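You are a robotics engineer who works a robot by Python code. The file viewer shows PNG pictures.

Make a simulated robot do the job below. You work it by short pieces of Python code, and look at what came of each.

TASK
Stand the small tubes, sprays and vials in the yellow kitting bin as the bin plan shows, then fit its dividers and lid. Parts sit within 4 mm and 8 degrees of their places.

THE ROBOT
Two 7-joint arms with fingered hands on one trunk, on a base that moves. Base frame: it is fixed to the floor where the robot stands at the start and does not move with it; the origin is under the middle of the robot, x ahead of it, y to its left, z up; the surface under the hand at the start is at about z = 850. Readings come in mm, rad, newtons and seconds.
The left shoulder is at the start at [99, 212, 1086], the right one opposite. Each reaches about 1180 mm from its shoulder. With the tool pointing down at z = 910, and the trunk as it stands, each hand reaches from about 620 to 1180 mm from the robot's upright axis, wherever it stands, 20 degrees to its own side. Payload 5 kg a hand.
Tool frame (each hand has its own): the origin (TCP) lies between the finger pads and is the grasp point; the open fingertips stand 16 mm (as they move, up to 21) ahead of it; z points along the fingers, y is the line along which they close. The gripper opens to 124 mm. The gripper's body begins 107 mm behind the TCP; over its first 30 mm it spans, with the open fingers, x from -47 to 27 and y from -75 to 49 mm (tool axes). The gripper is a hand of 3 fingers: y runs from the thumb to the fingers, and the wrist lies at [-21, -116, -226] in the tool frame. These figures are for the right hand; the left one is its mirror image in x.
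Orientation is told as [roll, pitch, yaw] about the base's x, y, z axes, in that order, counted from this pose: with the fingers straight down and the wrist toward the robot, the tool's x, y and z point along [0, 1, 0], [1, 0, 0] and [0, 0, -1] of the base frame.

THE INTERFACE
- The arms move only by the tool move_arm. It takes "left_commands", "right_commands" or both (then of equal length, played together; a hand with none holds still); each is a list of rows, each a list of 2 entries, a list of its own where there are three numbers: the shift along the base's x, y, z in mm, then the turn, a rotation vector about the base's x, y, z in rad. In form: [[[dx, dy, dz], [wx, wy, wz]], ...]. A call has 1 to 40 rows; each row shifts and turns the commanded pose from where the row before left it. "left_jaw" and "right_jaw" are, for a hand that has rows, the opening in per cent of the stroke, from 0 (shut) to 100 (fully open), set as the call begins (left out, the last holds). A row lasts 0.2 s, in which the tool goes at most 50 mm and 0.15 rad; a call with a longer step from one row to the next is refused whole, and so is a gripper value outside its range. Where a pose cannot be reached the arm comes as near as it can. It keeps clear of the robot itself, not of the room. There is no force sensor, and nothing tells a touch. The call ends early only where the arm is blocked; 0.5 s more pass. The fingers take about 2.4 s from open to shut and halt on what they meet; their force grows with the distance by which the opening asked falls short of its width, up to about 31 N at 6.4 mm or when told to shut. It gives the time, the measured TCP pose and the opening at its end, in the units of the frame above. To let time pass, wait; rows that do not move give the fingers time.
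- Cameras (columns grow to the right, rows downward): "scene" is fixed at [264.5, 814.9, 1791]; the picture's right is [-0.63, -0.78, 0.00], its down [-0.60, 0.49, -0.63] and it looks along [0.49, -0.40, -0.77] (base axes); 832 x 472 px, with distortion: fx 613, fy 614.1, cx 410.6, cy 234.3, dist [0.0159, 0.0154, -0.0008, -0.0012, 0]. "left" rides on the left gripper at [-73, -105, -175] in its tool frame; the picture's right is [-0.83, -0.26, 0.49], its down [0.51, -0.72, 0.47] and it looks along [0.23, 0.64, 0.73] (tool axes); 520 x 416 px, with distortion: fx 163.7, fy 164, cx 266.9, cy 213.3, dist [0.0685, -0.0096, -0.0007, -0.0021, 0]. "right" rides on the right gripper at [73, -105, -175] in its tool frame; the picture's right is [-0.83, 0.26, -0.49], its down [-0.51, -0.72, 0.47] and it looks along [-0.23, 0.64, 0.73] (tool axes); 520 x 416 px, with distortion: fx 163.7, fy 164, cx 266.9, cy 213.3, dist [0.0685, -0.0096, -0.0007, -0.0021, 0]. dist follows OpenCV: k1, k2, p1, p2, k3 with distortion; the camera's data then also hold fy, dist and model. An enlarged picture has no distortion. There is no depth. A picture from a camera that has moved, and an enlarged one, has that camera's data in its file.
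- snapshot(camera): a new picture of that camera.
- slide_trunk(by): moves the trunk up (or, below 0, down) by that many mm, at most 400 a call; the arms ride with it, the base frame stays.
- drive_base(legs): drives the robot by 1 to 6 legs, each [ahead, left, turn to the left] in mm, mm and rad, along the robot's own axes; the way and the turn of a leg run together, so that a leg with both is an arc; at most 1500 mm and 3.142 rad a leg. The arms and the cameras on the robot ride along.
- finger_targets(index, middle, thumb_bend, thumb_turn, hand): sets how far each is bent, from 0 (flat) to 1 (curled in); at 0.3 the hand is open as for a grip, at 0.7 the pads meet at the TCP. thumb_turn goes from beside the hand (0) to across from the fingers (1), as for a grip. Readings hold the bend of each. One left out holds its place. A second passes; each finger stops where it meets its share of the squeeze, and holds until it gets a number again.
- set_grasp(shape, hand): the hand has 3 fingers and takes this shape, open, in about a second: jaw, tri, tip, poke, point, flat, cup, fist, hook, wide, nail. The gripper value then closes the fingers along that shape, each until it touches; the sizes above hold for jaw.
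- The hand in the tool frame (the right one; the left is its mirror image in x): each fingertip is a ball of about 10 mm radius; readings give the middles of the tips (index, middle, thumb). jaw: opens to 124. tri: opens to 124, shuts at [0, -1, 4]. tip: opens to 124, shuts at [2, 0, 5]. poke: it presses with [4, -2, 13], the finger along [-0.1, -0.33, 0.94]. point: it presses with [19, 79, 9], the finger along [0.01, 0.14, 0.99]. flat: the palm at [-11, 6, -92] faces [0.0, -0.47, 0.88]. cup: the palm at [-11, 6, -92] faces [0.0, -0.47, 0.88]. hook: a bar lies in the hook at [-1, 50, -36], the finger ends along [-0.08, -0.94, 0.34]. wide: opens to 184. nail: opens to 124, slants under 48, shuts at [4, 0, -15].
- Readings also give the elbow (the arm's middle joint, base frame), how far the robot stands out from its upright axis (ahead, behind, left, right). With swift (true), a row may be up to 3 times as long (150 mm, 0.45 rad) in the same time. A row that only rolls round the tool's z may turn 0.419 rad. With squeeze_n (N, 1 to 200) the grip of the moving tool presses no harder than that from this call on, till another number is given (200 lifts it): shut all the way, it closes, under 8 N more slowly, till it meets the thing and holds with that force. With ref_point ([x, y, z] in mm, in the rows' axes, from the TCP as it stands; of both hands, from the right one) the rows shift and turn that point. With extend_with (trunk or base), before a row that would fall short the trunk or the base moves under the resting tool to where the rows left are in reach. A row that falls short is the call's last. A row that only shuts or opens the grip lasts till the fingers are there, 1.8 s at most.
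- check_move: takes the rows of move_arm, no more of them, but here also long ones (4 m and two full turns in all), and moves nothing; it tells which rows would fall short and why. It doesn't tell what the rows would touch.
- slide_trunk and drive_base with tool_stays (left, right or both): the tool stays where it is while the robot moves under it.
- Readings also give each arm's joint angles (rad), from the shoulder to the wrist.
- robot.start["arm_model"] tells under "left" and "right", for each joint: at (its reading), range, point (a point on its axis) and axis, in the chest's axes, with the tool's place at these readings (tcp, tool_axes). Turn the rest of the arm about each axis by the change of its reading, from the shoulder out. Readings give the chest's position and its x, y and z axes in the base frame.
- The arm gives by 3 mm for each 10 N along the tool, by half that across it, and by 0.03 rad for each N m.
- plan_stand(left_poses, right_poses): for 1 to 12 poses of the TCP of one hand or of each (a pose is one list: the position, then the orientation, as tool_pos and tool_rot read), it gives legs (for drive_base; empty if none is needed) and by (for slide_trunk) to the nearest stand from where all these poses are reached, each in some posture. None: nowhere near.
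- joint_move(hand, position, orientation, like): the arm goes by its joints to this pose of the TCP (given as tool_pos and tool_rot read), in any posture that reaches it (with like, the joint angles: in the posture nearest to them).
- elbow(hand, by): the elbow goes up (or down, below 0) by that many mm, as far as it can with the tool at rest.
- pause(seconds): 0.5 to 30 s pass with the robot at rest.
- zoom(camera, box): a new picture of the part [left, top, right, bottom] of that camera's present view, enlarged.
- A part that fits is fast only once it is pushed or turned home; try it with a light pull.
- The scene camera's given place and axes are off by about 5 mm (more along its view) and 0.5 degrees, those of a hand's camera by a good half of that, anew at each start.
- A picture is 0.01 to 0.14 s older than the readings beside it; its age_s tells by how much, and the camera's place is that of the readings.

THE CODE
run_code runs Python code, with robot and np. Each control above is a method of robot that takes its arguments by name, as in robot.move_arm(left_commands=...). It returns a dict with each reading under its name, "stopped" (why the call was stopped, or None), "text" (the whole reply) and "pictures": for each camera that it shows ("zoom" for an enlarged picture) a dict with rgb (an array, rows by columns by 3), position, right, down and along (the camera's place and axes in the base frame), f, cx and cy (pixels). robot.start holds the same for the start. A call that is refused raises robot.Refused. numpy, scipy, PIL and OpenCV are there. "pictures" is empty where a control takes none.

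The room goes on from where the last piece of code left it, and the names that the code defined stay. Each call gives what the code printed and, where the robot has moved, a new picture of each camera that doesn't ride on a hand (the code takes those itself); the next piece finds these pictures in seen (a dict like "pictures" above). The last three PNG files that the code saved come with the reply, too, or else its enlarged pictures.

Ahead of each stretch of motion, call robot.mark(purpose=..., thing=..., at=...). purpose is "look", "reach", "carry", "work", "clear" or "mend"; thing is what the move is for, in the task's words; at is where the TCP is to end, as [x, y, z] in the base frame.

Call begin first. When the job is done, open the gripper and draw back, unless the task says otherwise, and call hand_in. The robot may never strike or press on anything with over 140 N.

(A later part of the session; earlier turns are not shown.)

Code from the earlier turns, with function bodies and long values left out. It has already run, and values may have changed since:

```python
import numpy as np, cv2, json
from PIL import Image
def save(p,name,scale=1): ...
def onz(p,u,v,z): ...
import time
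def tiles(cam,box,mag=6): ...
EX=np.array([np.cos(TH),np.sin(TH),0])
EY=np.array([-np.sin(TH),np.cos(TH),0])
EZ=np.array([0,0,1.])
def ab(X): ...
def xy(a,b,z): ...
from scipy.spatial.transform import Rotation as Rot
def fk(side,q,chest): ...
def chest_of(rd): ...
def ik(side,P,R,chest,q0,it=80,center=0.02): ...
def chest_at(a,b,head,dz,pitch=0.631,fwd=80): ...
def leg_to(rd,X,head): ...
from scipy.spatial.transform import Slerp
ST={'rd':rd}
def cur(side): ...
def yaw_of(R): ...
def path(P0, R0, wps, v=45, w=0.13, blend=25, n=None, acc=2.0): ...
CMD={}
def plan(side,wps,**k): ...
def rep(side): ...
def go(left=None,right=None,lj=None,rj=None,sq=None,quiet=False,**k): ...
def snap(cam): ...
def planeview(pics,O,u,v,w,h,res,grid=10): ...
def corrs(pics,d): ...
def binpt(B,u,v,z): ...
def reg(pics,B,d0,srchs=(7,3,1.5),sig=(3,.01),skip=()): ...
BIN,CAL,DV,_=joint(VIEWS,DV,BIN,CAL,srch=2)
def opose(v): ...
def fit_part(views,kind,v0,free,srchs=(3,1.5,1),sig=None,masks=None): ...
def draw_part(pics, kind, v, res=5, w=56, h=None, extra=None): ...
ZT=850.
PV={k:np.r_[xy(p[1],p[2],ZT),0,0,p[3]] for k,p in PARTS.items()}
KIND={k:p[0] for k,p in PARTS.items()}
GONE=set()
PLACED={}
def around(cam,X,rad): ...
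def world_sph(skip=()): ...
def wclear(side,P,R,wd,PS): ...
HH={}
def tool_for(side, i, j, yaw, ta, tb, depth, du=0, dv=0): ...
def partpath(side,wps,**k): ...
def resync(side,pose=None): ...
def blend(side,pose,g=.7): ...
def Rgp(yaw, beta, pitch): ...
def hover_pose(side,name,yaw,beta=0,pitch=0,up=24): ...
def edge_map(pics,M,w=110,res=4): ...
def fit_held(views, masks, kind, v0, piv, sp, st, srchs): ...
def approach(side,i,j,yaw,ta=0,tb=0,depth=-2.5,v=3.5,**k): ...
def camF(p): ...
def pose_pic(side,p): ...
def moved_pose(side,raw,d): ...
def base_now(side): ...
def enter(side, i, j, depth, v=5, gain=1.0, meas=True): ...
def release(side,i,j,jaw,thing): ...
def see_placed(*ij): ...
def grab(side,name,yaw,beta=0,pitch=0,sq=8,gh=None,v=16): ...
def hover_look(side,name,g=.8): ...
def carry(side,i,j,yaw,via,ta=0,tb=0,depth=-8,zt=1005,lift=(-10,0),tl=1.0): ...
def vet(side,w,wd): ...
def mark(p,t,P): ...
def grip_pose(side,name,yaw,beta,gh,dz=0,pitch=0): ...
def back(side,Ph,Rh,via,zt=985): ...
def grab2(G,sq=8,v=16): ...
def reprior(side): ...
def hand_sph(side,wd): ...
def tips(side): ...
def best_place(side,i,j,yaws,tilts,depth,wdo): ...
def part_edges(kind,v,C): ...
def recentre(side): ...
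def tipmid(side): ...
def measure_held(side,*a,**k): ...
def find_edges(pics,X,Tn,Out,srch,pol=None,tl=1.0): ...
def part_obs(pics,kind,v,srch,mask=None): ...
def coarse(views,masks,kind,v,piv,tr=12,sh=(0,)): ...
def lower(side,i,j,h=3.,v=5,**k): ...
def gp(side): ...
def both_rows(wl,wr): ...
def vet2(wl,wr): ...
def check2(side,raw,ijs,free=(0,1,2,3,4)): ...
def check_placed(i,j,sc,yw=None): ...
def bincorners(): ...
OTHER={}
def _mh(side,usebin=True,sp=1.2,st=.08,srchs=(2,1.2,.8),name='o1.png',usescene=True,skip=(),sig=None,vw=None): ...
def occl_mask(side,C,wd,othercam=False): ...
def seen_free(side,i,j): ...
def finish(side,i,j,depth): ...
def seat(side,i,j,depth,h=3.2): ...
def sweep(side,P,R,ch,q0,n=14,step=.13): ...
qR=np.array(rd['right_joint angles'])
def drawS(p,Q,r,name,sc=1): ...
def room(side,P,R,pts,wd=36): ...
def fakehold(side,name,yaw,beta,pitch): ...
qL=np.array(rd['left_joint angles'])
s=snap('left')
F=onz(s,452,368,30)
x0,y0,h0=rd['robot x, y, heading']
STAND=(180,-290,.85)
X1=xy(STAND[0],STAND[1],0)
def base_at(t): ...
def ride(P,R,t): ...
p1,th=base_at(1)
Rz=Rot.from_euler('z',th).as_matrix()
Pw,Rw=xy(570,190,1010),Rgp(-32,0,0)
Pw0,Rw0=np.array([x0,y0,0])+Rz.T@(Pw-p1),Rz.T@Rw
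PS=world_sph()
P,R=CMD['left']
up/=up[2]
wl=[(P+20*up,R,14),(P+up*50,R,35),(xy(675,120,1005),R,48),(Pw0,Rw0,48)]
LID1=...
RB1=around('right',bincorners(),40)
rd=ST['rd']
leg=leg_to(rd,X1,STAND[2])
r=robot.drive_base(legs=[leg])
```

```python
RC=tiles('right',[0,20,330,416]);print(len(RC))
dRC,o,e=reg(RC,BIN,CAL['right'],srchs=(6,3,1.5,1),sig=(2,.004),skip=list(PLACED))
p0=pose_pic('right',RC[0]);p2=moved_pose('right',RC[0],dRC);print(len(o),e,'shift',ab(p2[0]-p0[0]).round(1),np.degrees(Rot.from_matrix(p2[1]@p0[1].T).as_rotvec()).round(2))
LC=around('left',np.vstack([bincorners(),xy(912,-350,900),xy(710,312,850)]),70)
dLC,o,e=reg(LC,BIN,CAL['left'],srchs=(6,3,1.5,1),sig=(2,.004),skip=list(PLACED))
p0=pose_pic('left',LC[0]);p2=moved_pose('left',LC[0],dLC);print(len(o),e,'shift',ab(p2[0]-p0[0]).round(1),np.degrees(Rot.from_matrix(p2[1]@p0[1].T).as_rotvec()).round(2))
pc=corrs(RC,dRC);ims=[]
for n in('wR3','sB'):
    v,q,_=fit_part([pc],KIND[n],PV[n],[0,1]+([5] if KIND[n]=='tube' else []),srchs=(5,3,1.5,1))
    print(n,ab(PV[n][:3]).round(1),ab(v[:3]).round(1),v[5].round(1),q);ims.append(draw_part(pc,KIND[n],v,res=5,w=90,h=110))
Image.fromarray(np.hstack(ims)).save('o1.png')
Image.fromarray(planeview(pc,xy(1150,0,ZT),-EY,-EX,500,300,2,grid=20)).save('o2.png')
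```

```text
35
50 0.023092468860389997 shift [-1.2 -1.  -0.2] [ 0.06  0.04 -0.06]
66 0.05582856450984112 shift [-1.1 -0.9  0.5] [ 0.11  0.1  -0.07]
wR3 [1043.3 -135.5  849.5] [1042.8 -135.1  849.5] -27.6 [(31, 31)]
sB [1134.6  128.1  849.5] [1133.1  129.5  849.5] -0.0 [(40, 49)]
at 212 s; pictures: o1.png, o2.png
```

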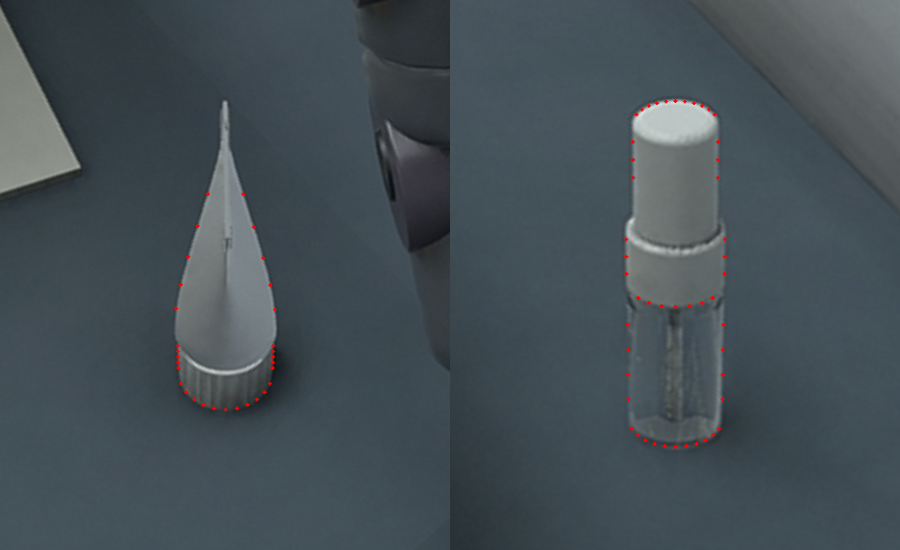

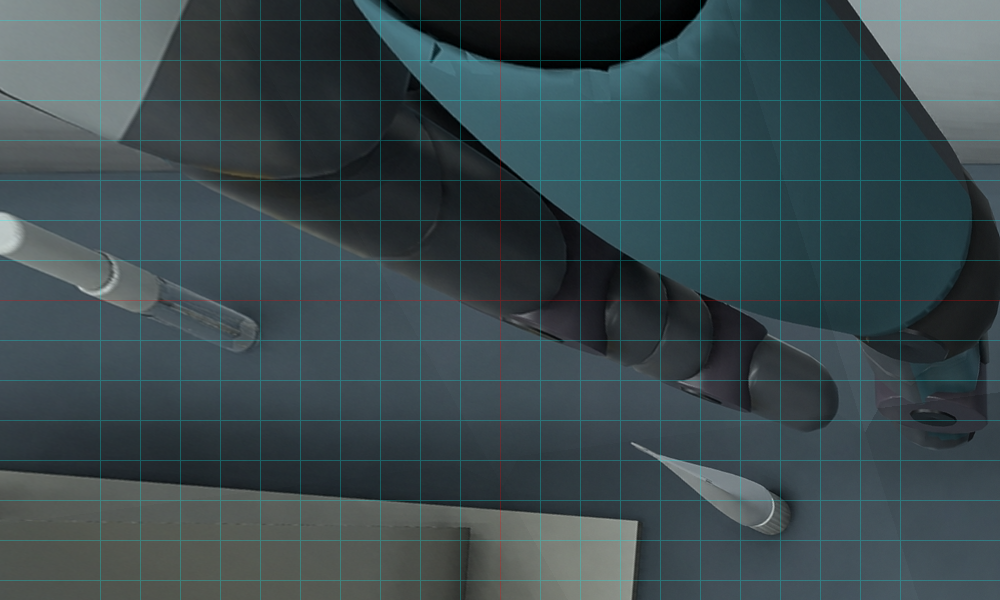

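```python
PV['wR3'][:3]=xy(1043.0,-135.2,ZT);PV['wR3'][5]=-27.5;PV['sB'][:3]=xy(1133.6,129.0,ZT)
Ph,Rh=hover_pose('right','wR3',152.5,4,0)
P,R=CMD['right'];sl=Slerp([0,1],Rot.from_matrix([R,Rh]))
wr=[(Ph+[0,0,30],Rh,40),(Ph,Rh,22)]
vet('right',wr,16)
rows=plan('right',wr);print(len(rows))
q=np.array(ST['rd']['right_joint angles']);ch=chest_of(ST['rd']);Pp,Rp=P,R
for dp,dr in rows:
    Pp=Pp+dp;Rp=Rot.from_rotvec(dr).as_matrix()@Rp;q,e,m,pts=ik('right',Pp,Rp,ch,q,it=14);print(ab(Pp).round(),round(yaw_of(Rp)),np.round(room('right',Pp,Rp,pts,16)),m.min().round(2))
```

```text
hand 19.2 [42.5, 27.8, 19.2] part None
right 12 board 44 wall 39 elbowz 1171 marg 0.38 err 0 elbow [ 813. -494. 1171.] q [ 1.6   0.76 -1.13  1.04  1.91 -1.62 -1.71] | ['every row is in reach']
12
[1018. -262. 1027.] 83 [141. 158.  24.  43.] 0.86
[1021. -248. 1021.] 90 [128. 143.  24.  43.] 0.89
[1024. -234. 1016.] 97 [115. 128.  38.  43.] 0.83
[1026. -219. 1010.] 103 [101. 113.  38.  43.] 0.77
[1029. -205. 1004.] 110 [87. 99. 38. 43.] 0.7
[1032. -191.  998.] 117 [76. 85. 38. 43.] 0.63
[1035. -177.  992.] 124 [65. 72. 38. 43.] 0.56
[1037. -162.  986.] 131 [55. 60. 38. 43.] 0.49
[1040. -148.  980.] 138 [47. 49. 38. 43.] 0.42
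[1042. -137.  971.] 143 [44. 41. 38. 43.] 0.38
[1043. -134.  955.] 145 [48. 39. 38. 43.] 0.38
[1043. -134.  944.] 145 [53. 39. 38. 43.] 0.39
at 212 s; pictures: scene
```

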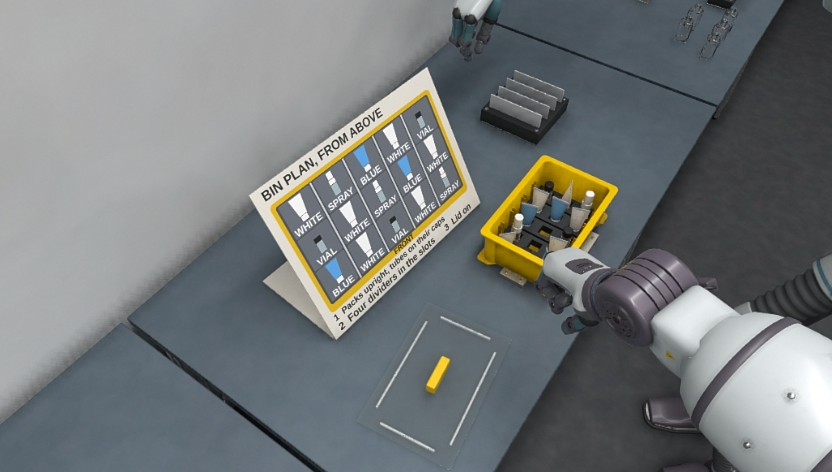

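```python
mark('reach','white tube',Ph-[0,0,32]);go(right=wr);ok=hover_look('right','wR3');print(ok,PV['wR3'][5])
RH=tiles('right',[0,20,330,416]);save(snap('right'),'o2.png',2)
```

```text
right ab [1042.7 -132.5  943.9] yaw 144.6 z-axis [1.7 3.6] gap 15.5 tips [[1.9, 17.1, 5.5], [0.0, -16.9, 2.3]] elbow [ 814. -497. 1171.] err [-0.   1.  -0.5]
wR3 hand-world [-0.2 -0.7  0. ] 2.2 [(34, 35)] pic-cmd [-0.9  0.5 -2.4] read-cmd [-0.   1.  -0.5]
True -26.411565550282603
at 215 s; pictures: scene, o1.png, o2.png
```

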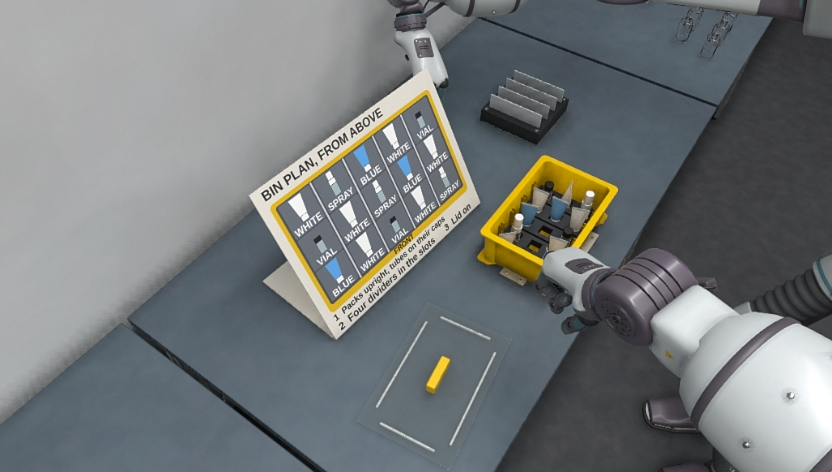

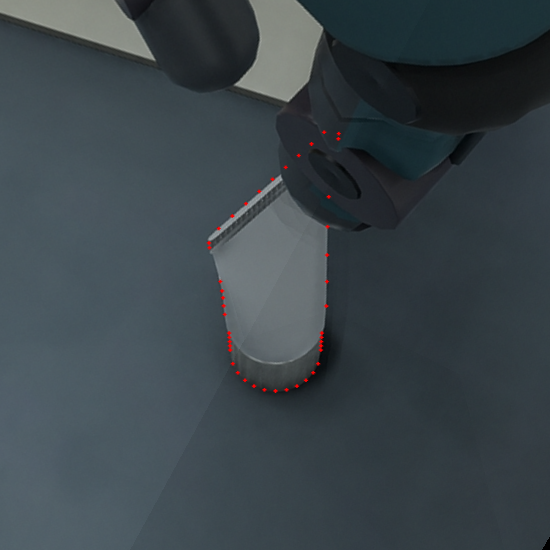

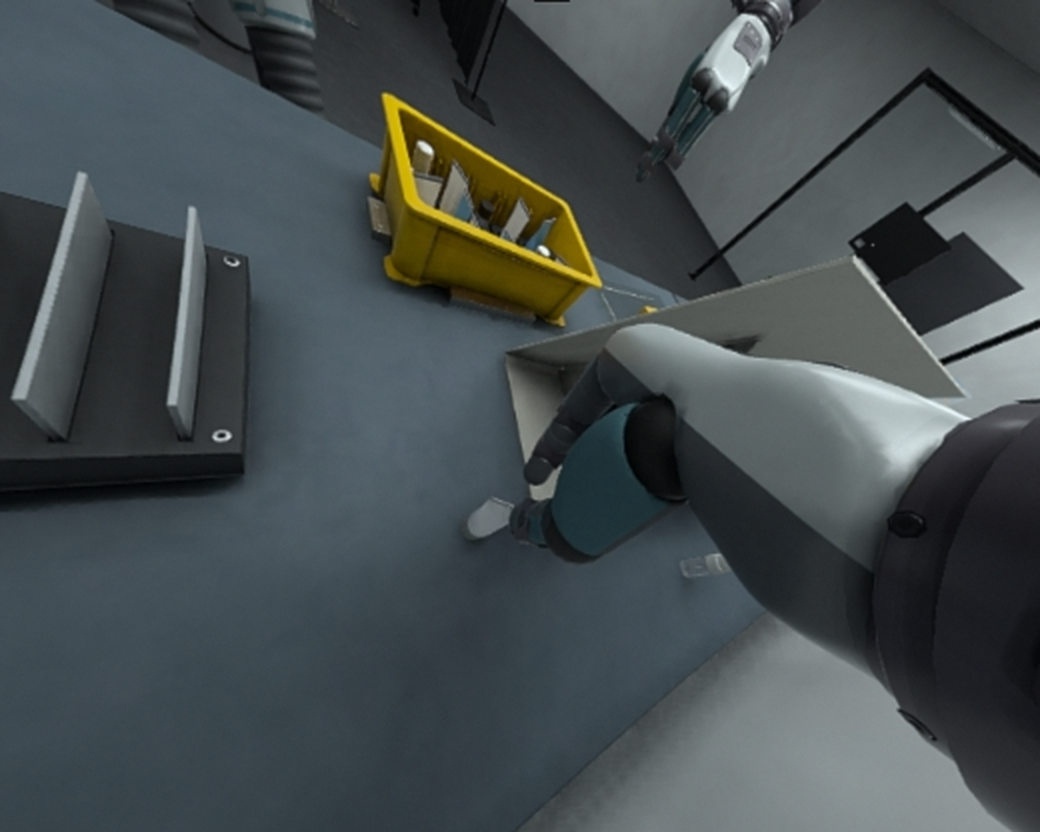

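```python
grab2({'right':('wR3',153,4,0)})
PS=world_sph()
for y in range(60,131,10):
    print(y,[round(float(wclear('right',*tool_for('right',0,1,y,0,0,d),w_,PS)),1) for d in (13,) for w_ in (tips('right'),15)])
print(np.linalg.norm(np.array(ST['rd']['left_tool_pos'])-binpt(BIN,0,44,920)))
w=carry('right',0,1,100,[(960,-195,.35),(810,-150,.75)],depth=-14,zt=1008,lift=(-6,-14))
vet('right',w,6)
```

```text
right ab [1043.9 -132.9  914.3] yaw 144.6 z-axis [1.8 3.7] gap 15.5 tips [[1.9, 17.1, 5.5], [0.0, -16.9, 2.3]] elbow [ 811. -486. 1157.] err [1.1 0.6 1.9]
right ab [1043.9 -132.9  914. ] yaw 144.6 z-axis [1.7 3.6] gap 4.5 tips [[3.3, 10.3, 5.4], [-0.4, -11.2, 3.0]] elbow [ 811. -486. 1157.] err [1.1 0.6 1.6]
moved [ 0.8 -2.1  0.8] [-0.5 -2.2] 1.2 [(35, 36), (6, 8)] sd [0.12 0.16 0.29] | base [343.8 -85.2 850.3] tilt [-2.7  1.5]
in hand: base [ 6.8 -3.6 61.7] grip [3.  0.3 3.5]
60 [14.5, 11.4]
70 [16.4, 13.2]
80 [18.3, 13.4]
90 [17.8, 12.7]
100 [15.8, 12.5]
110 [13.4, 12.9]
120 [11.0, 10.9]
130 [8.6, 7.8]
259.721120661025
hand 23.7 [35.7, 26.3, 23.7] part 13.8
right 18 board 39 wall 37 elbowz 1134 marg 0.33 err 0 elbow [ 785. -577. 1134.] q [ 1.43  0.92 -1.23  2.16  1.18 -0.95  0.02] | ['every row is in reach']
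at 218 s; pictures: scene, o1.png
```

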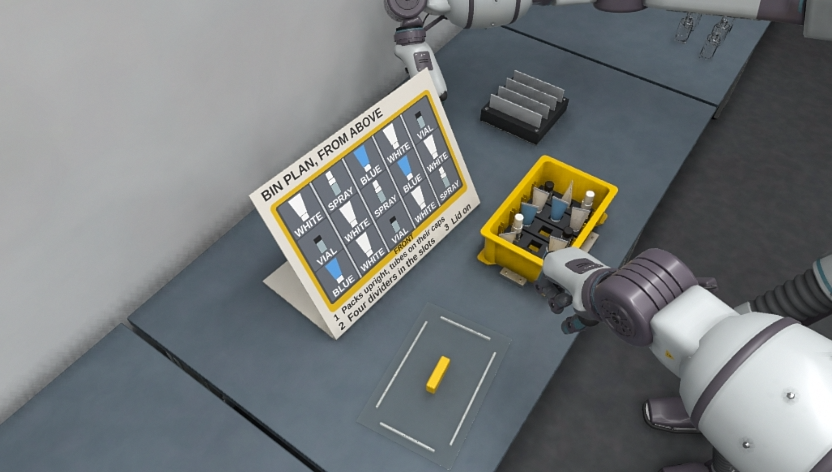

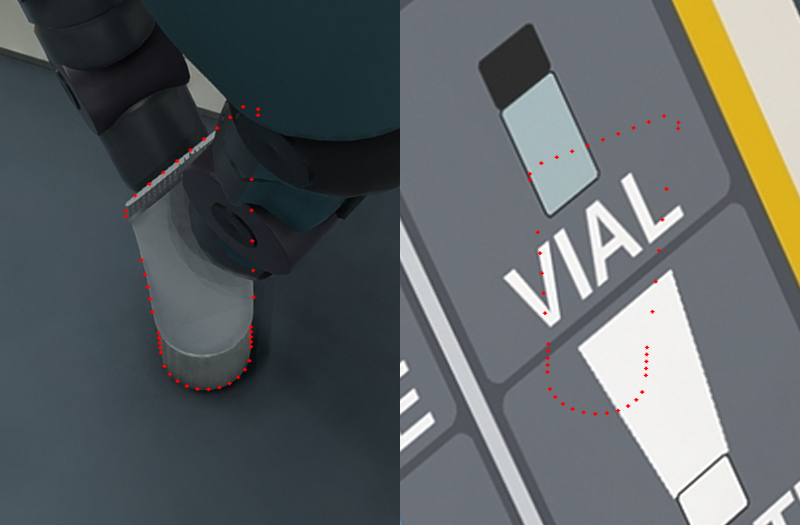

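```python
h=HH['right'];P,R=CMD['right'];O,Ro=opose(PV['wR3']);h.update(O=R.T@(O-P),R=R.T@Ro)
_mh('right',False,sp=1.5,st=.05,srchs=(3,2,1.2,.8),usescene=False)
OTHER['right']=True
w=carry('right',0,1,95,[(960,-195,.35),(810,-150,.75)],depth=-14,zt=1008,lift=(-6,-14))
vet('right',w,6)
mark('carry','white tube',tool_for('right',0,1,95,0,0,12)[0]); go(right=w); v,raw=measure_held('right',sp=1.5,st=.06,srchs=(3,2,1.2,.8))
```

```text
moved [ 0.7 -2.   0.5] [-1.1 -3.1] 0.2 [(35, 35)] sd [0.28 0.46 1.03] | base [343.7 -85.1 850. ] tilt [-2.5  1.7]
in hand: base [ 6.7 -3.5 62. ] grip [2.7 0.4 3.8]
hand 24.6 [37.3, 27.7, 24.6] part 13.7
right 18 board 39 wall 37 elbowz 1133 marg 0.30 err 0 elbow [ 784. -578. 1133.] q [ 1.43  0.92 -1.23  2.19  1.08 -0.97  0.16] | ['every row is in reach']
right ab [701.7 -11.  945.5] yaw 95.5 z-axis [3.5 3.9] gap 5.1 tips [[3.3, 10.3, 5.4], [-0.4, -10.2, 2.9]] elbow [ 786. -578. 1140.] err [-0.1 -0.1  0.4]
reg 50 0.04 shift [-0.1  1.4  0.3] true-cmd [ 0.1 -0.3 -0.4]
other reg 49 0.06
moved [ 0.3 -0.6  0.2] [-0.7 -0.3] 1.2 [(35, 36), (32, 32), (36, 36)] sd [0.07 0.07 0.09] | base [  0.2  43.  882.5] tilt [-0.   0.9]
in hand: base [ 6.5 -4.1 61.8] grip [2.5 0.6 3.6]
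at 222 s; pictures: scene, o1.png
```

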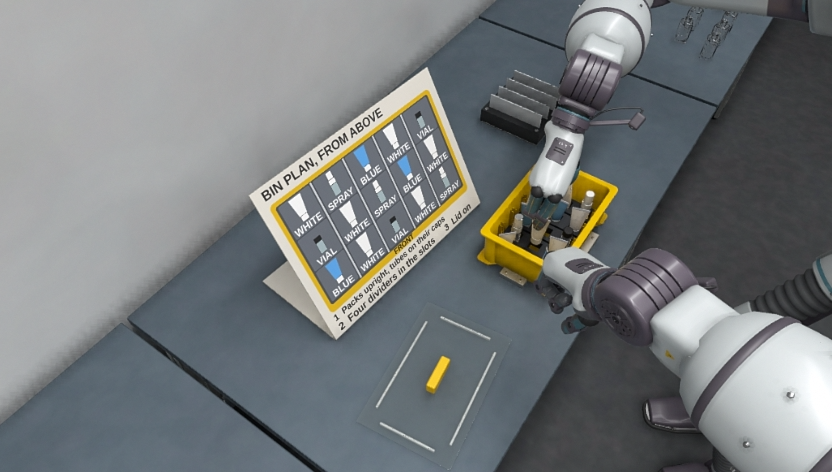

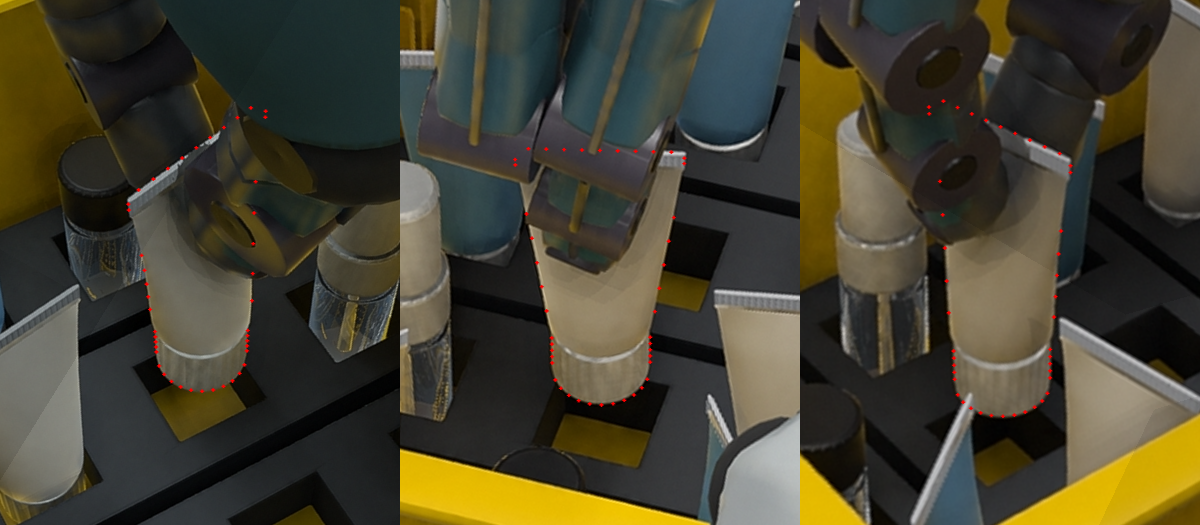

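```python
ok=seat('right',0,1,13)
if ok:
    release('right',0,1,14,'white tube')
    raw=around('right',bincorners(),35)
    Image.fromarray(check2('right',raw,[(0,1)])).save('o2.png')
```

```text
right ab [703.4 -11.1 934.9] yaw 95.5 z-axis [3.5 4. ] gap 4.5 tips [[3.3, 10.3, 5.4], [-0.4, -10.2, 2.9]] elbow [ 787. -579. 1134.] err [ 1.8 -1.   0.8]
reg 51 0.06 shift [ 0.4  1.1 -1.1] true-cmd [ 0.8 -1.1 -0.2]
other reg 47 0.08
moved [-0.4  0.6 -0.1] [0.6 0.4] -0.3 [(36, 36), (31, 32), (33, 33)] sd [0.06 0.07 0.09] | base [  0.3  43.5 871.5] tilt [0.2 0.3]
in hand: base [ 6.9 -3.4 61.9] grip [2.7 0.6 3.7]
right ab [702.1  -9.7 920.8] yaw 95.6 z-axis [3.5 3.9] gap 4.5 tips [[3.3, 10.3, 5.4], [-0.4, -10.2, 2.9]] elbow [ 781. -579. 1126.] err [-0.   1.1  2.8]
reg 46 0.12 shift [-0.6 -0.9 -0.5] true-cmd [-0.5  1.   0.4]
other reg 47 0.05
moved [-0.   0.  -0.1] [ 0.1 -0. ] -0.0 [(22, 22), (14, 16), (18, 18)] sd [0.11 0.16 0.12] | base [ -0.4  44.9 856. ] tilt [0.1 0.3]
in hand: base [ 6.9 -3.4 62. ] grip [2.8 0.6 3.8]
seated True
open clearance 11.5
right ab [702.2  -9.8 921.3] yaw 95.6 z-axis [3.6 4. ] gap 18.8 tips [[2.2, 17.3, 5.5], [0.3, -19.2, 2.8]] elbow [ 781. -579. 1126.] err [0.1 1.1 3.3]
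(0, 1) tube offset [  0.2   1.4 853.9] tilt [-0.  -2.4] -80 [(23, 23), (14, 14)]
at 226 s; pictures: scene, o1.png, o2.png
```

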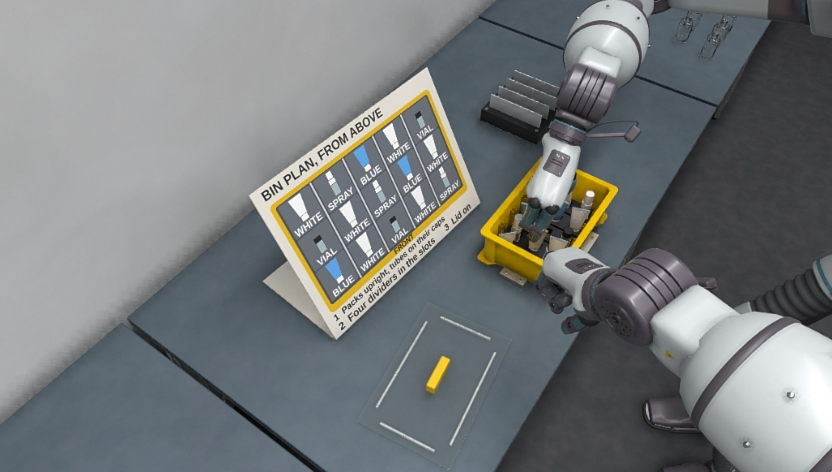

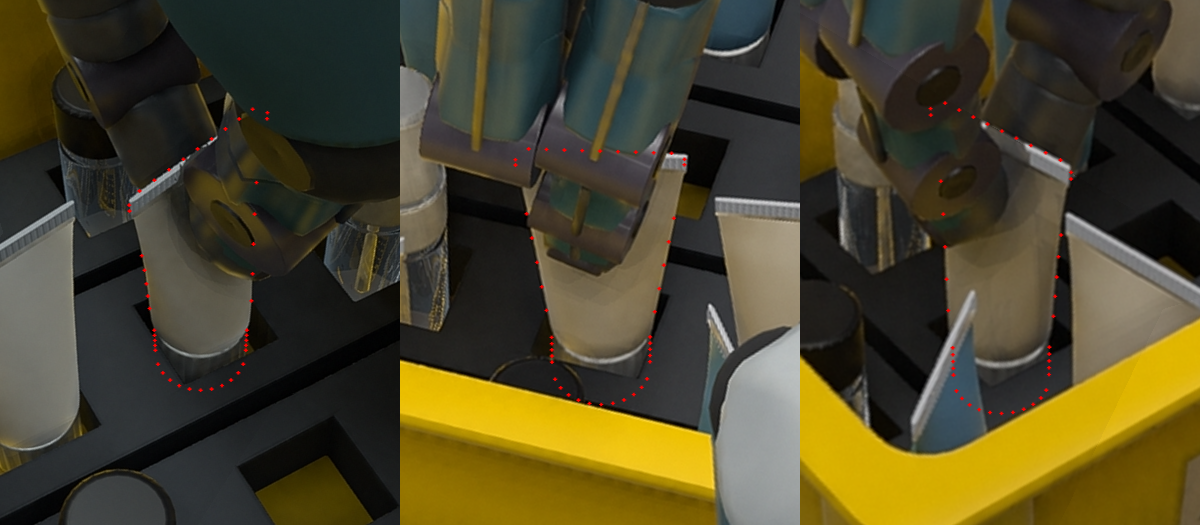

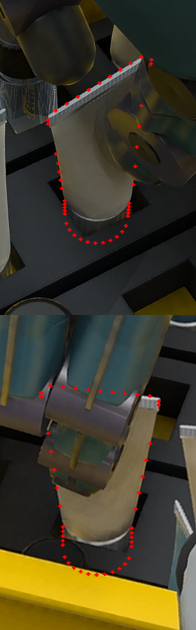

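```python
TR=xy(994,-70,1121);BR=xy(850,-58,850);TL=xy(1031,351,1121)
def patch(pics,X,w=60,res=4):
    n=X-pics[0]['position'];n/=np.linalg.norm(n);u=np.cross(n,EZ);u/=np.linalg.norm(u);v=np.cross(n,u)
    return planeview(pics,X,u,v,w,w,res,grid=10)
RH2=None
sc=corrs(around('scene',np.array([TR,BR]),50),CAL['scene']);lc=corrs(around('left',np.array([TR,BR]),60),dLC)
ims=[np.vstack([patch(p,X) for X in(TR,BR)]) for p in(sc,lc,corrs(RC,dRC))]
Image.fromarray(np.hstack(ims)).save('o1.png')
ch=chest_of(ST['rd']);q0=np.array(ST['rd']['right_joint angles']);res=[]
for yaw in range(15,50,5):
    for beta in (-32,-36,-40,-44,-48):
        for pitch in (4,7):
            o=[]
            for dz in(0,10):
                P,R=grip_pose('right','sB',yaw,beta,65,dz,pitch);q,e,m,pts=ik('right',P,R,ch,q0,it=40);o.append(room('right',P,R,pts,28))
            res.append((round(min(min(x[:2]) for x in o),1),yaw,beta,pitch,np.round(o).tolist(),ab(pts[3]).round()))
res.sort(key=lambda x:-x[0])
for r in res[:12]:print(r)
```

```text
(np.float64(19.8), 25, -48, 7, [[26.0, 20.0, 44.0, 38.0], [21.0, 20.0, 44.0, 38.0]], array([ 785., -419., 1078.]))
(np.float64(18.2), 20, -48, 4, [[23.0, 21.0, 44.0, 38.0], [18.0, 21.0, 44.0, 38.0]], array([ 784., -420., 1078.]))
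(np.float64(17.1), 25, -44, 4, [[25.0, 17.0, 44.0, 38.0], [21.0, 17.0, 44.0, 38.0]], array([ 790., -408., 1090.]))
(np.float64(16.0), 30, -44, 7, [[27.0, 16.0, 44.0, 38.0], [23.0, 16.0, 44.0, 38.0]], array([ 789., -405., 1089.]))
(np.float64(15.4), 25, -48, 4, [[33.0, 15.0, 44.0, 38.0], [29.0, 15.0, 44.0, 38.0]], array([ 787., -409., 1084.]))
(np.float64(15.1), 30, -40, 7, [[19.0, 18.0, 44.0, 38.0], [15.0, 18.0, 44.0, 38.0]], array([ 791., -404., 1095.]))
(np.float64(14.0), 30, -40, 4, [[20.0, 14.0, 54.0, 38.0], [18.0, 14.0, 54.0, 38.0]], array([ 793., -393., 1101.]))
(np.float64(14.0), 30, -48, 7, [[36.0, 14.0, 44.0, 38.0], [32.0, 14.0, 44.0, 38.0]], array([ 785., -405., 1082.]))
(np.float64(13.8), 35, -36, 7, [[16.0, 16.0, 54.0, 38.0], [14.0, 16.0, 54.0, 38.0]], array([ 794., -390., 1105.]))
(np.float64(13.5), 35, -40, 7, [[26.0, 14.0, 54.0, 38.0], [24.0, 14.0, 54.0, 38.0]], array([ 792., -390., 1099.]))
(np.float64(13.1), 25, -44, 7, [[18.0, 21.0, 44.0, 38.0], [13.0, 21.0, 44.0, 38.0]], array([ 787., -417., 1083.]))
(np.float64(13.0), 45, -32, 7, [[15.0, 13.0, 53.0, 38.0], [13.0, 13.0, 53.0, 38.0]], array([ 796., -358., 1120.]))
at 226 s; pictures: o1.png
```

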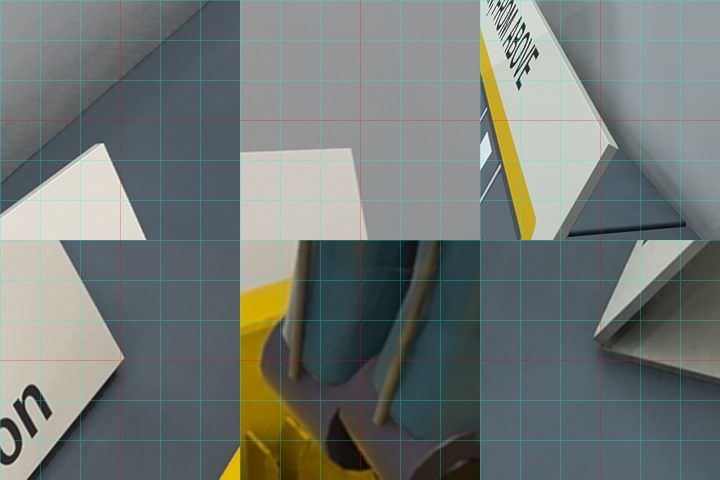

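```python
def detail(side,w,wd,every=1,start=None,q=None):
    rows=plan(side,w) if start is None else path(*start,w);q=np.array(ST['rd'][side+'_joint angles']) if q is None else q;ch=chest_of(ST['rd']);Pp,Rp=start or CMD[side];PS=world_sph()
    for k,(dp,dr) in enumerate(rows):
        Pp=Pp+dp;Rp=Rot.from_rotvec(dr).as_matrix()@Rp;q,e,m,pts=ik(side,Pp,Rp,ch,q,it=14)
        if k%every==0 or k==len(rows)-1:print(k,ab(Pp).round(),round(yaw_of(Rp)),'room',np.round(room(side,Pp,Rp,pts,wd)),'w',round(wclear(side,Pp,Rp,wd,PS),1),'m',m.min().round(2),'el',ab(pts[3]).round())
    return q
GS=('sB',27,-42,5)
Pg,Rg=grip_pose('right',GS[0],GS[1],GS[2],65,0,GS[3])
Ph=Pg+xy(0,-36,10)
P,R=CMD['right'];sl=Slerp([0,1],Rot.from_matrix([R,Rg]));Rm=lambda t:sl(t).as_matrix()
up=-R[:,2]*.5+EZ*.5;up/=up[2]
wr=[(P+20*up,R,14),(P+up*52,R,35),(xy(800,-170,1000),Rm(.12),48),(xy(1000,-225,985),Rm(.55),48),(xy(1116,-150,955),Rm(.95),48),(Pg+xy(-3,-140,18),Rg,40),(Ph,Rg,25)]
q_=detail('right',wr,34)
print(robot.check_move(right_commands=plan('right',wr))['text'])
detail('right',[(Pg+xy(0,-12,4),Rg,10),(Pg,Rg,8)],34,start=(Ph,Rg),q=q_)
```

```text
0 [702. -11. 925.] 96 room [151. 377.   0.  45.] w 12.9 m 0.34 el [ 782. -578. 1128.]
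1 [701. -12. 945.] 96 room [161. 374.   0.  45.] w 22.1 m 0.32 el [ 785. -578. 1136.]
2 [709. -25. 966.] 95 room [163. 375.   0.  45.] w 33.1 m 0.31 el [ 784. -593. 1149.]
3 [730. -59. 979.] 93 room [154. 386.   0.  45.] w 43.5 m 0.29 el [ 773. -633. 1166.]
4 [755. -98. 986.] 91 room [139. 392.  13.  53.] w 39.1 m 0.29 el [ 754. -677. 1186.]
5 [ 780. -138.  994.] 89 room [129. 379.  13.  54.] w 44.4 m 0.31 el [ 733. -716. 1207.]
6 [ 811. -168.  998.] 85 room [118. 352.  26.  43.] w 55.0 m 0.36 el [ 716. -742. 1221.]
7 [ 852. -184.  996.] 79 room [100. 314.  26.  43.] w 79.0 m 0.44 el [ 709. -751. 1225.]
8 [ 894. -196.  993.] 73 room [ 93. 275.  26.  43.] w 88.0 m 0.54 el [ 707. -753. 1224.]
9 [ 937. -208.  990.] 66 room [100. 236.  20.  42.] w 78.0 m 0.65 el [ 708. -751. 1221.]
10 [ 979. -219.  987.] 59 room [124. 188.  28.  38.] w 68.8 m 0.75 el [ 711. -746. 1215.]
11 [1014. -216.  981.] 52 room [143. 149.  28.  38.] w 70.7 m 0.84 el [ 719. -734. 1203.]
12 [1040. -199.  975.] 46 room [154. 119.  28.  38.] w 83.7 m 0.91 el [ 729. -716. 1190.]
13 [1067. -182.  968.] 39 room [167.  89.   0.  38.] w 99.5 m 0.98 el [ 740. -697. 1177.]
14 [1093. -165.  961.] 32 room [172.  62.   0.  38.] w 93.7 m 1.04 el [ 749. -676. 1165.]
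15 [1113. -140.  954.] 28 room [153.  42.  44.  38.] w 88.0 m 1.1 el [ 760. -652. 1155.]
16 [1122. -105.  948.] 26 room [119.  34.  44.  38.] w 82.4 m 1.15 el [ 771. -623. 1145.]
17 [1127.  -66.  942.] 25 room [84. 28. 44. 38.] w 76.8 m 1.2 el [ 781. -591. 1136.]
18 [1131.  -28.  937.] 24 room [53. 24. 44. 38.] w 71.5 m 1.22 el [ 789. -558. 1129.]
19 [1134.    3.  933.] 24 room [34. 21. 44. 38.] w 68.1 m 1.18 el [ 794. -531. 1124.]
20 [1134.   28.  932.] 24 room [25. 20. 44. 38.] w 66.2 m 1.14 el [ 797. -508. 1120.]
21 [1135.   52.  930.] 24 room [23. 19. 44. 38.] w 48.2 m 1.1 el [ 799. -484. 1117.]
22 [1136.   77.  928.] 24 room [22. 18. 44. 38.] w 26.5 m 1.05 el [ 800. -460. 1115.]
23 [1136.   90.  927.] 24 room [22. 18. 44. 38.] w 17.3 m 1.02 el [ 800. -447. 1113.]
every row is in reach
right fingertips at the last pose, as now bent (base frame): [[1082.0, 406.0, 927.0], [1096.0, 347.0, 964.0], [1055.0, 380.0, 925.0]]
0 [1136.   94.  926.] 24 room [22. 18. 44. 38.] w 14.4 m 1.01 el [ 799. -443. 1112.]
1 [1136.  102.  924.] 24 room [22. 18. 44. 38.] w 9.9 m 0.99 el [ 799. -435. 1110.]
2 [1136.  109.  922.] 24 room [22. 17. 44. 38.] w 7.3 m 0.97 el [ 798. -426. 1108.]
3 [1136.  116.  920.] 24 room [22. 17. 44. 38.] w 6.9 m 0.96 el [ 797. -418. 1107.]
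4 [1136.  123.  918.] 24 room [22. 17. 44. 38.] w 8.5 m 0.94 el [ 796. -411. 1105.]
5 [1136.  126.  917.] 24 room [22. 17. 44. 38.] w 7.5 m 0.93 el [ 795. -407. 1104.]
at 226 s; pictures: scene
```

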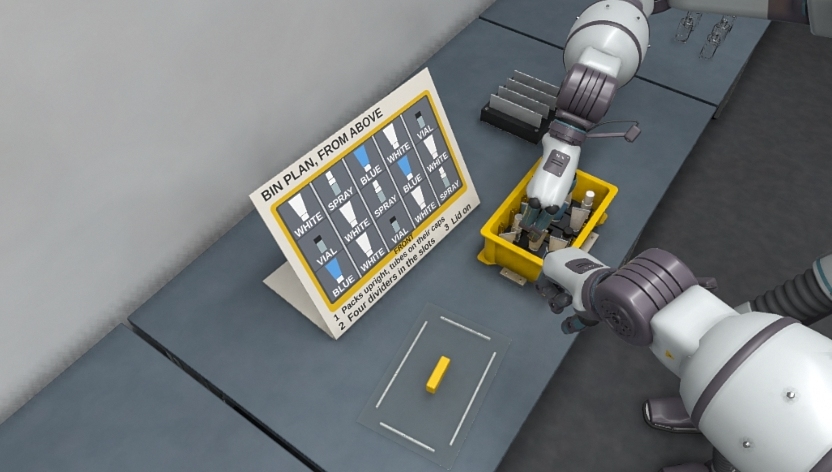

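```python
mark('reach','spray',Pg);go(right=wr,rj=28)
time.sleep(.5)
raw=around('right',PV['sB'][:3]+[0,0,35],60);pc=corrs(raw,CAL['right'])
v,q,_=fit_part([pc],'spray',PV['sB'],[0,1],srchs=(4,2,1));print(ab(v[:3]-PV['sB'][:3]),q)
pose=pose_pic('right',raw[0]);print('pic-cmd',ab(pose[0]-CMD['right'][0]).round(1))
Image.fromarray(draw_part(pc,'spray',v,res=5,w=110,h=120)).save('o1.png');save(snap('right'),'o2.png',2)
```

```text
right ab [1135.8   90.   929.6] yaw 23.3 z-axis [-12.7  36.1] gap 35.3 tips [[1.8, 26.6, 4.7], [0.3, -28.2, 2.8]] elbow [ 809. -451. 1145.] err [-0.4  0.3  2.8]
[-1.16  1.27  0.  ] [(31, 39)]
pic-cmd [-1.6  1.3  2.1]
at 231 s; pictures: scene, o1.png, o2.png
```

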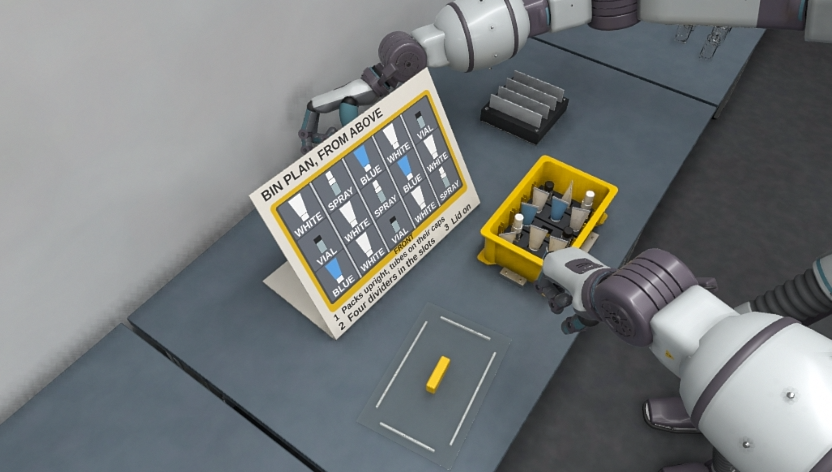

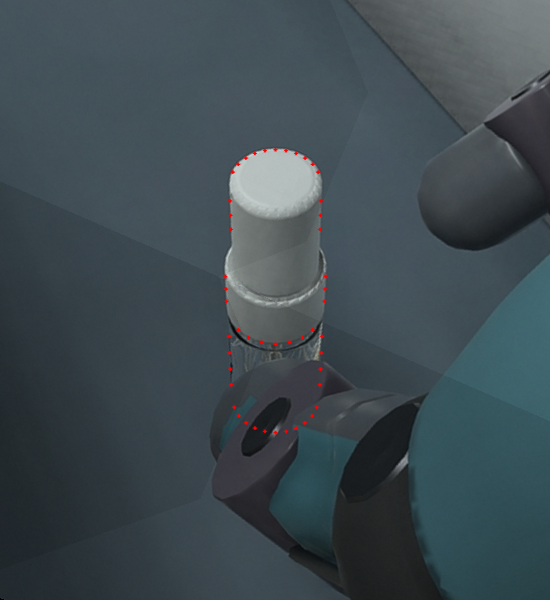

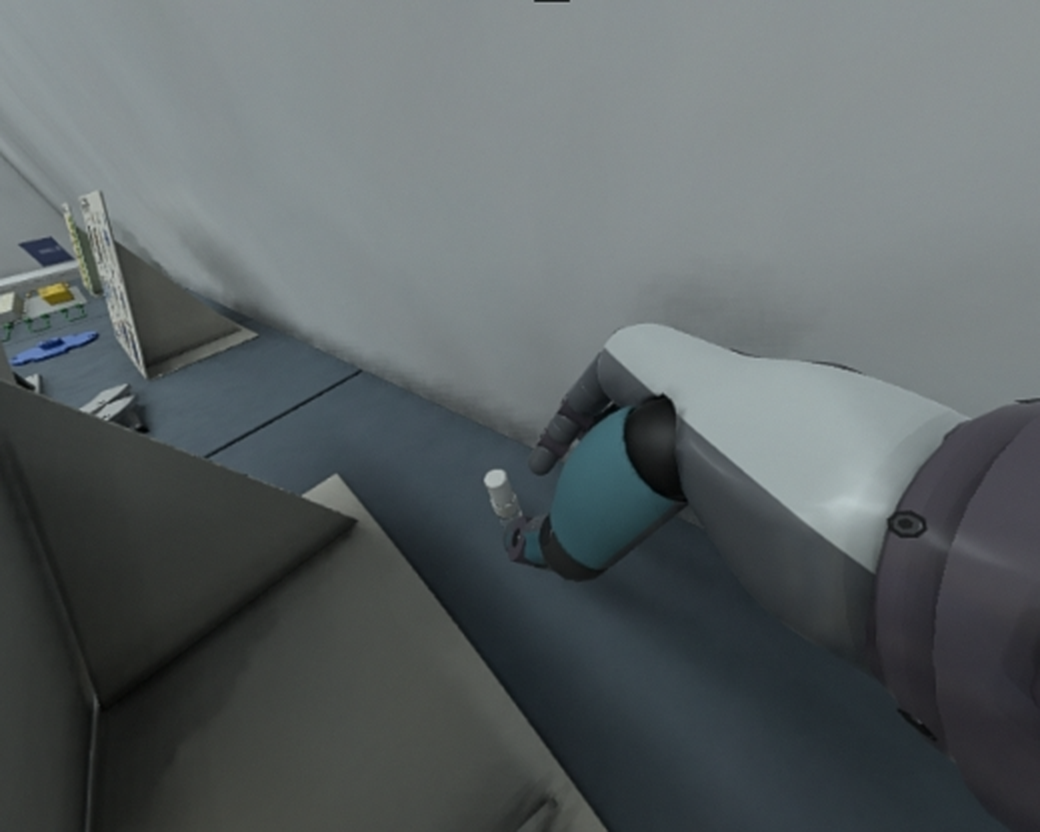

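```python
dv=v[:3]-PV['sB'][:3];Pm=pose[0]-dv;Pm[2]=(pose[0][2]+cur('right')[0][2])/2;blend('right',(Pm,pose[1]),.8)
w=[(Pg+xy(1.5,-12,3),Rg,12),(Pg,Rg,8)]
q_=detail('right',w,34)
P_,R_,pts,_=fk('right',np.array(ST['rd']['right_joint angles']),chest_of(ST['rd']));print('now',np.round(room('right',*cur('right'),pts,35)))
P_,R_,pts,_=fk('right',q_,chest_of(ST['rd']));b_=room('right',Pg,Rg,pts,35);print(b_)
if min(b_[:2])>10:
    go(right=w)
    ST['rd']=robot.move_arm(right_commands=[[[0,0,0],[0,0,0]]],right_jaw=0.,squeeze_n=8);rep('right')
    GONE.add('sB');O,Ro=opose(PV['sB']);HH['right']=dict(side='right',name='sB',kind='spray',O=Rg.T@(O-Pg),R=Rg.T@Ro)
    measure_held('right',False,sp=1.5,st=.06,srchs=(3,2,1.2,.8),usescene=False)
```

```text
0 [1136.   95.  927.] 23 room [21. 18. 44. 38.] w 14.0 m 1.01 el [ 809. -445. 1140.]
1 [1137.  105.  923.] 24 room [22. 17. 44. 38.] w 9.3 m 0.98 el [ 808. -433. 1135.]
2 [1137.  115.  920.] 24 room [23. 16. 44. 38.] w 7.7 m 0.95 el [ 806. -423. 1131.]
3 [1137.  122.  918.] 24 room [22. 17. 44. 38.] w 8.8 m 0.94 el [ 805. -415. 1128.]
4 [1136.  126.  917.] 24 room [22. 17. 44. 38.] w 7.5 m 0.93 el [ 804. -411. 1126.]
now [20. 18. 44. 38.]
(np.float64(21.93497578664627), np.float64(17.28836633084984), np.int64(44), np.int64(38))
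right ab [1137.8  126.9  914.8] yaw 23.9 z-axis [-13.   36.2] gap 35.3 tips [[1.8, 26.6, 4.7], [0.3, -28.2, 2.8]] elbow [ 805. -409. 1140.] err [ 1.6  1.2 -2. ]
right ab [1137.8  126.5  914.9] yaw 23.8 z-axis [-12.9  36.2] gap 14.1 tips [[3.3, 14.2, 4.5], [0.0, -16.6, 2.5]] elbow [ 804. -409. 1137.] err [ 1.6  0.7 -1.9]
moved [1.9 0.6 1.2] [-0.2 -1.8] 0.0 [(15, 16)] sd [2.31 3.49 1.05] | base [439.4 179.8 849. ] tilt [-1.6  0.9]
in hand: base [-41.5  -3.3  51.5] grip [ 3.1 -0.2  4.3]
at 234 s; pictures: scene, o1.png
```

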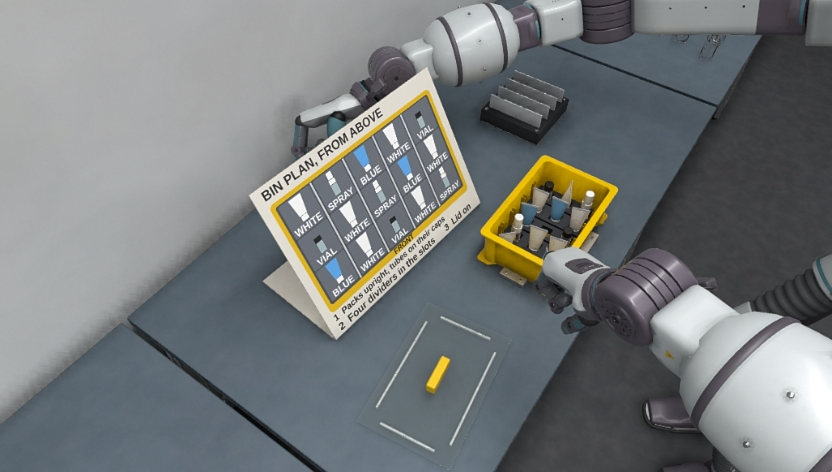

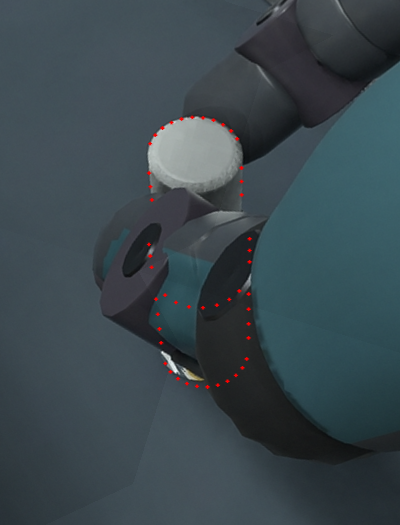

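```python
PS=world_sph()
for y in range(20,125,10):
    print(y,[round(float(wclear('right',*tool_for('right',0,0,y,0,0,d),w_,PS)),1) for d in (9,12) for w_ in (tips('right'),24)])
P,R=CMD['right'];Ph,Rh=tool_for('right',0,0,42,0,0,-14);sl=Slerp([0,1],Rot.from_matrix([R,Rh]));Rm=lambda t:sl(t).as_matrix()
w=[(P+xy(0,-3,11),R,8),(P+xy(-1,-50,15),R,30),(P+xy(-4,-170,18),R,42),(xy(1095,-165,975),Rm(.15),48),(xy(980,-215,1012),Rm(.4),48),(xy(800,-160,1020),Rm(.8),48),(np.r_[Ph[:2],1018],Rh,45),(np.r_[Ph[:2],Ph[2]+28],Rh,28),(Ph+[0,0,12],Rh,22),(Ph,Rh,10)]
detail('right',w,17);print(partpath('right',w));print(robot.check_move(right_commands=plan('right',w))['text'])
```

```text
20 [3.1, 2.2, 1.2, 0.0]
30 [5.1, 5.4, 3.4, 2.8]
40 [6.9, 5.7, 4.2, 2.8]
50 [6.2, 5.3, 3.4, 2.3]
60 [6.1, 4.7, 3.2, 2.3]
70 [6.2, 4.4, 3.3, 1.9]
80 [6.7, 4.7, 4.0, 2.3]
90 [9.1, 5.5, 6.8, 3.3]
100 [10.7, 7.1, 8.6, 5.4]
110 [7.3, 8.0, 6.0, 5.1]
120 [3.9, 6.1, 2.4, 4.8]
0 [1136.  125.  921.] 24 room [21. 17. 44. 38.] w 55.8 m 0.94 el [ 808. -414. 1137.]
1 [1136.  115.  927.] 24 room [19. 18. 44. 38.] w 62.0 m 0.97 el [ 808. -426. 1138.]
2 [1136.   91.  930.] 24 room [20. 18. 44. 38.] w 65.6 m 1.02 el [ 808. -450. 1138.]
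3 [1135.   56.  932.] 24 room [22. 19. 44. 38.] w 67.4 m 1.09 el [ 806. -485. 1138.]
4 [1134.   15.  933.] 24 room [28. 21. 44. 38.] w 68.5 m 1.16 el [ 800. -522. 1138.]
5 [1132.  -27.  935.] 24 room [53. 23. 44. 38.] w 70.1 m 1.22 el [ 792. -558. 1139.]
6 [1124.  -70.  943.] 24 room [88. 30. 44. 38.] w 78.4 m 1.19 el [ 781. -597. 1145.]
7 [1111. -113.  958.] 25 room [128.  43.  44.  38.] w 92.8 m 1.11 el [ 767. -637. 1155.]
8 [1093. -152.  972.] 26 room [158.  60.  27.  38.] w 107.1 m 1.03 el [ 750. -675. 1167.]
9 [1062. -179.  986.] 28 room [151.  91.   0.  38.] w 119.7 m 0.93 el [ 732. -710. 1183.]
10 [1020. -198.  999.] 30 room [140. 131.  13.  38.] w 103.3 m 0.8 el [ 712. -742. 1203.]
11 [ 977. -207. 1010.] 31 room [127. 172.  13.  38.] w 104.6 m 0.69 el [ 695. -765. 1222.]
12 [ 932. -200. 1014.] 33 room [112. 215.  13.  38.] w 111.6 m 0.58 el [ 685. -777. 1233.]
13 [ 887. -187. 1016.] 35 room [101. 259.  28.  38.] w 108.3 m 0.48 el [ 680. -782. 1238.]
14 [ 842. -173. 1018.] 37 room [108. 302.  28.  38.] w 81.4 m 0.39 el [ 678. -785. 1241.]
15 [ 800. -153. 1019.] 39 room [119. 342.  34.  38.] w 72.8 m 0.31 el [ 681. -781. 1235.]
16 [ 767. -125. 1019.] 40 room [122. 375.  34.  38.] w 74.8 m 0.25 el [ 694. -765. 1217.]
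17 [ 736.  -93. 1019.] 41 room [134. 404.  36.  38.] w 77.6 m 0.21 el [ 710. -741. 1192.]
18 [ 712.  -67. 1012.] 42 room [144. 427.  38.  38.] w 80.0 m 0.19 el [ 721. -719. 1169.]
19 [703. -58. 992.] 43 room [140. 434.  38.  53.] w 63.2 m 0.2 el [ 723. -709. 1153.]
20 [703. -58. 968.] 43 room [130. 435.  38.  53.] w 41.0 m 0.23 el [ 719. -709. 1143.]
21 [703. -58. 954.] 43 room [123. 436.  38.  38.] w 27.9 m 0.24 el [ 717. -708. 1136.]
22 [703. -58. 949.] 43 room [121. 436.  38.  38.] w 23.8 m 0.25 el [ 716. -708. 1134.]
[1.7, 6.4, 11.7, 14.7, 16.3, 17.5, 21.4, 31.7, 46.1, 60.3, 74.0, 86.4, 94.9, 93.5, 50.5, 22.1, 21.2, 22.4, 28.3, 18.1, 15.6, 15.5, 14.0]
every row is in reach
right fingertips at the last pose, as now bent (base frame): [[696.0, 148.0, 947.0], [734.0, 99.0, 986.0], [683.0, 120.0, 945.0]]
at 234 s; pictures: scene
```

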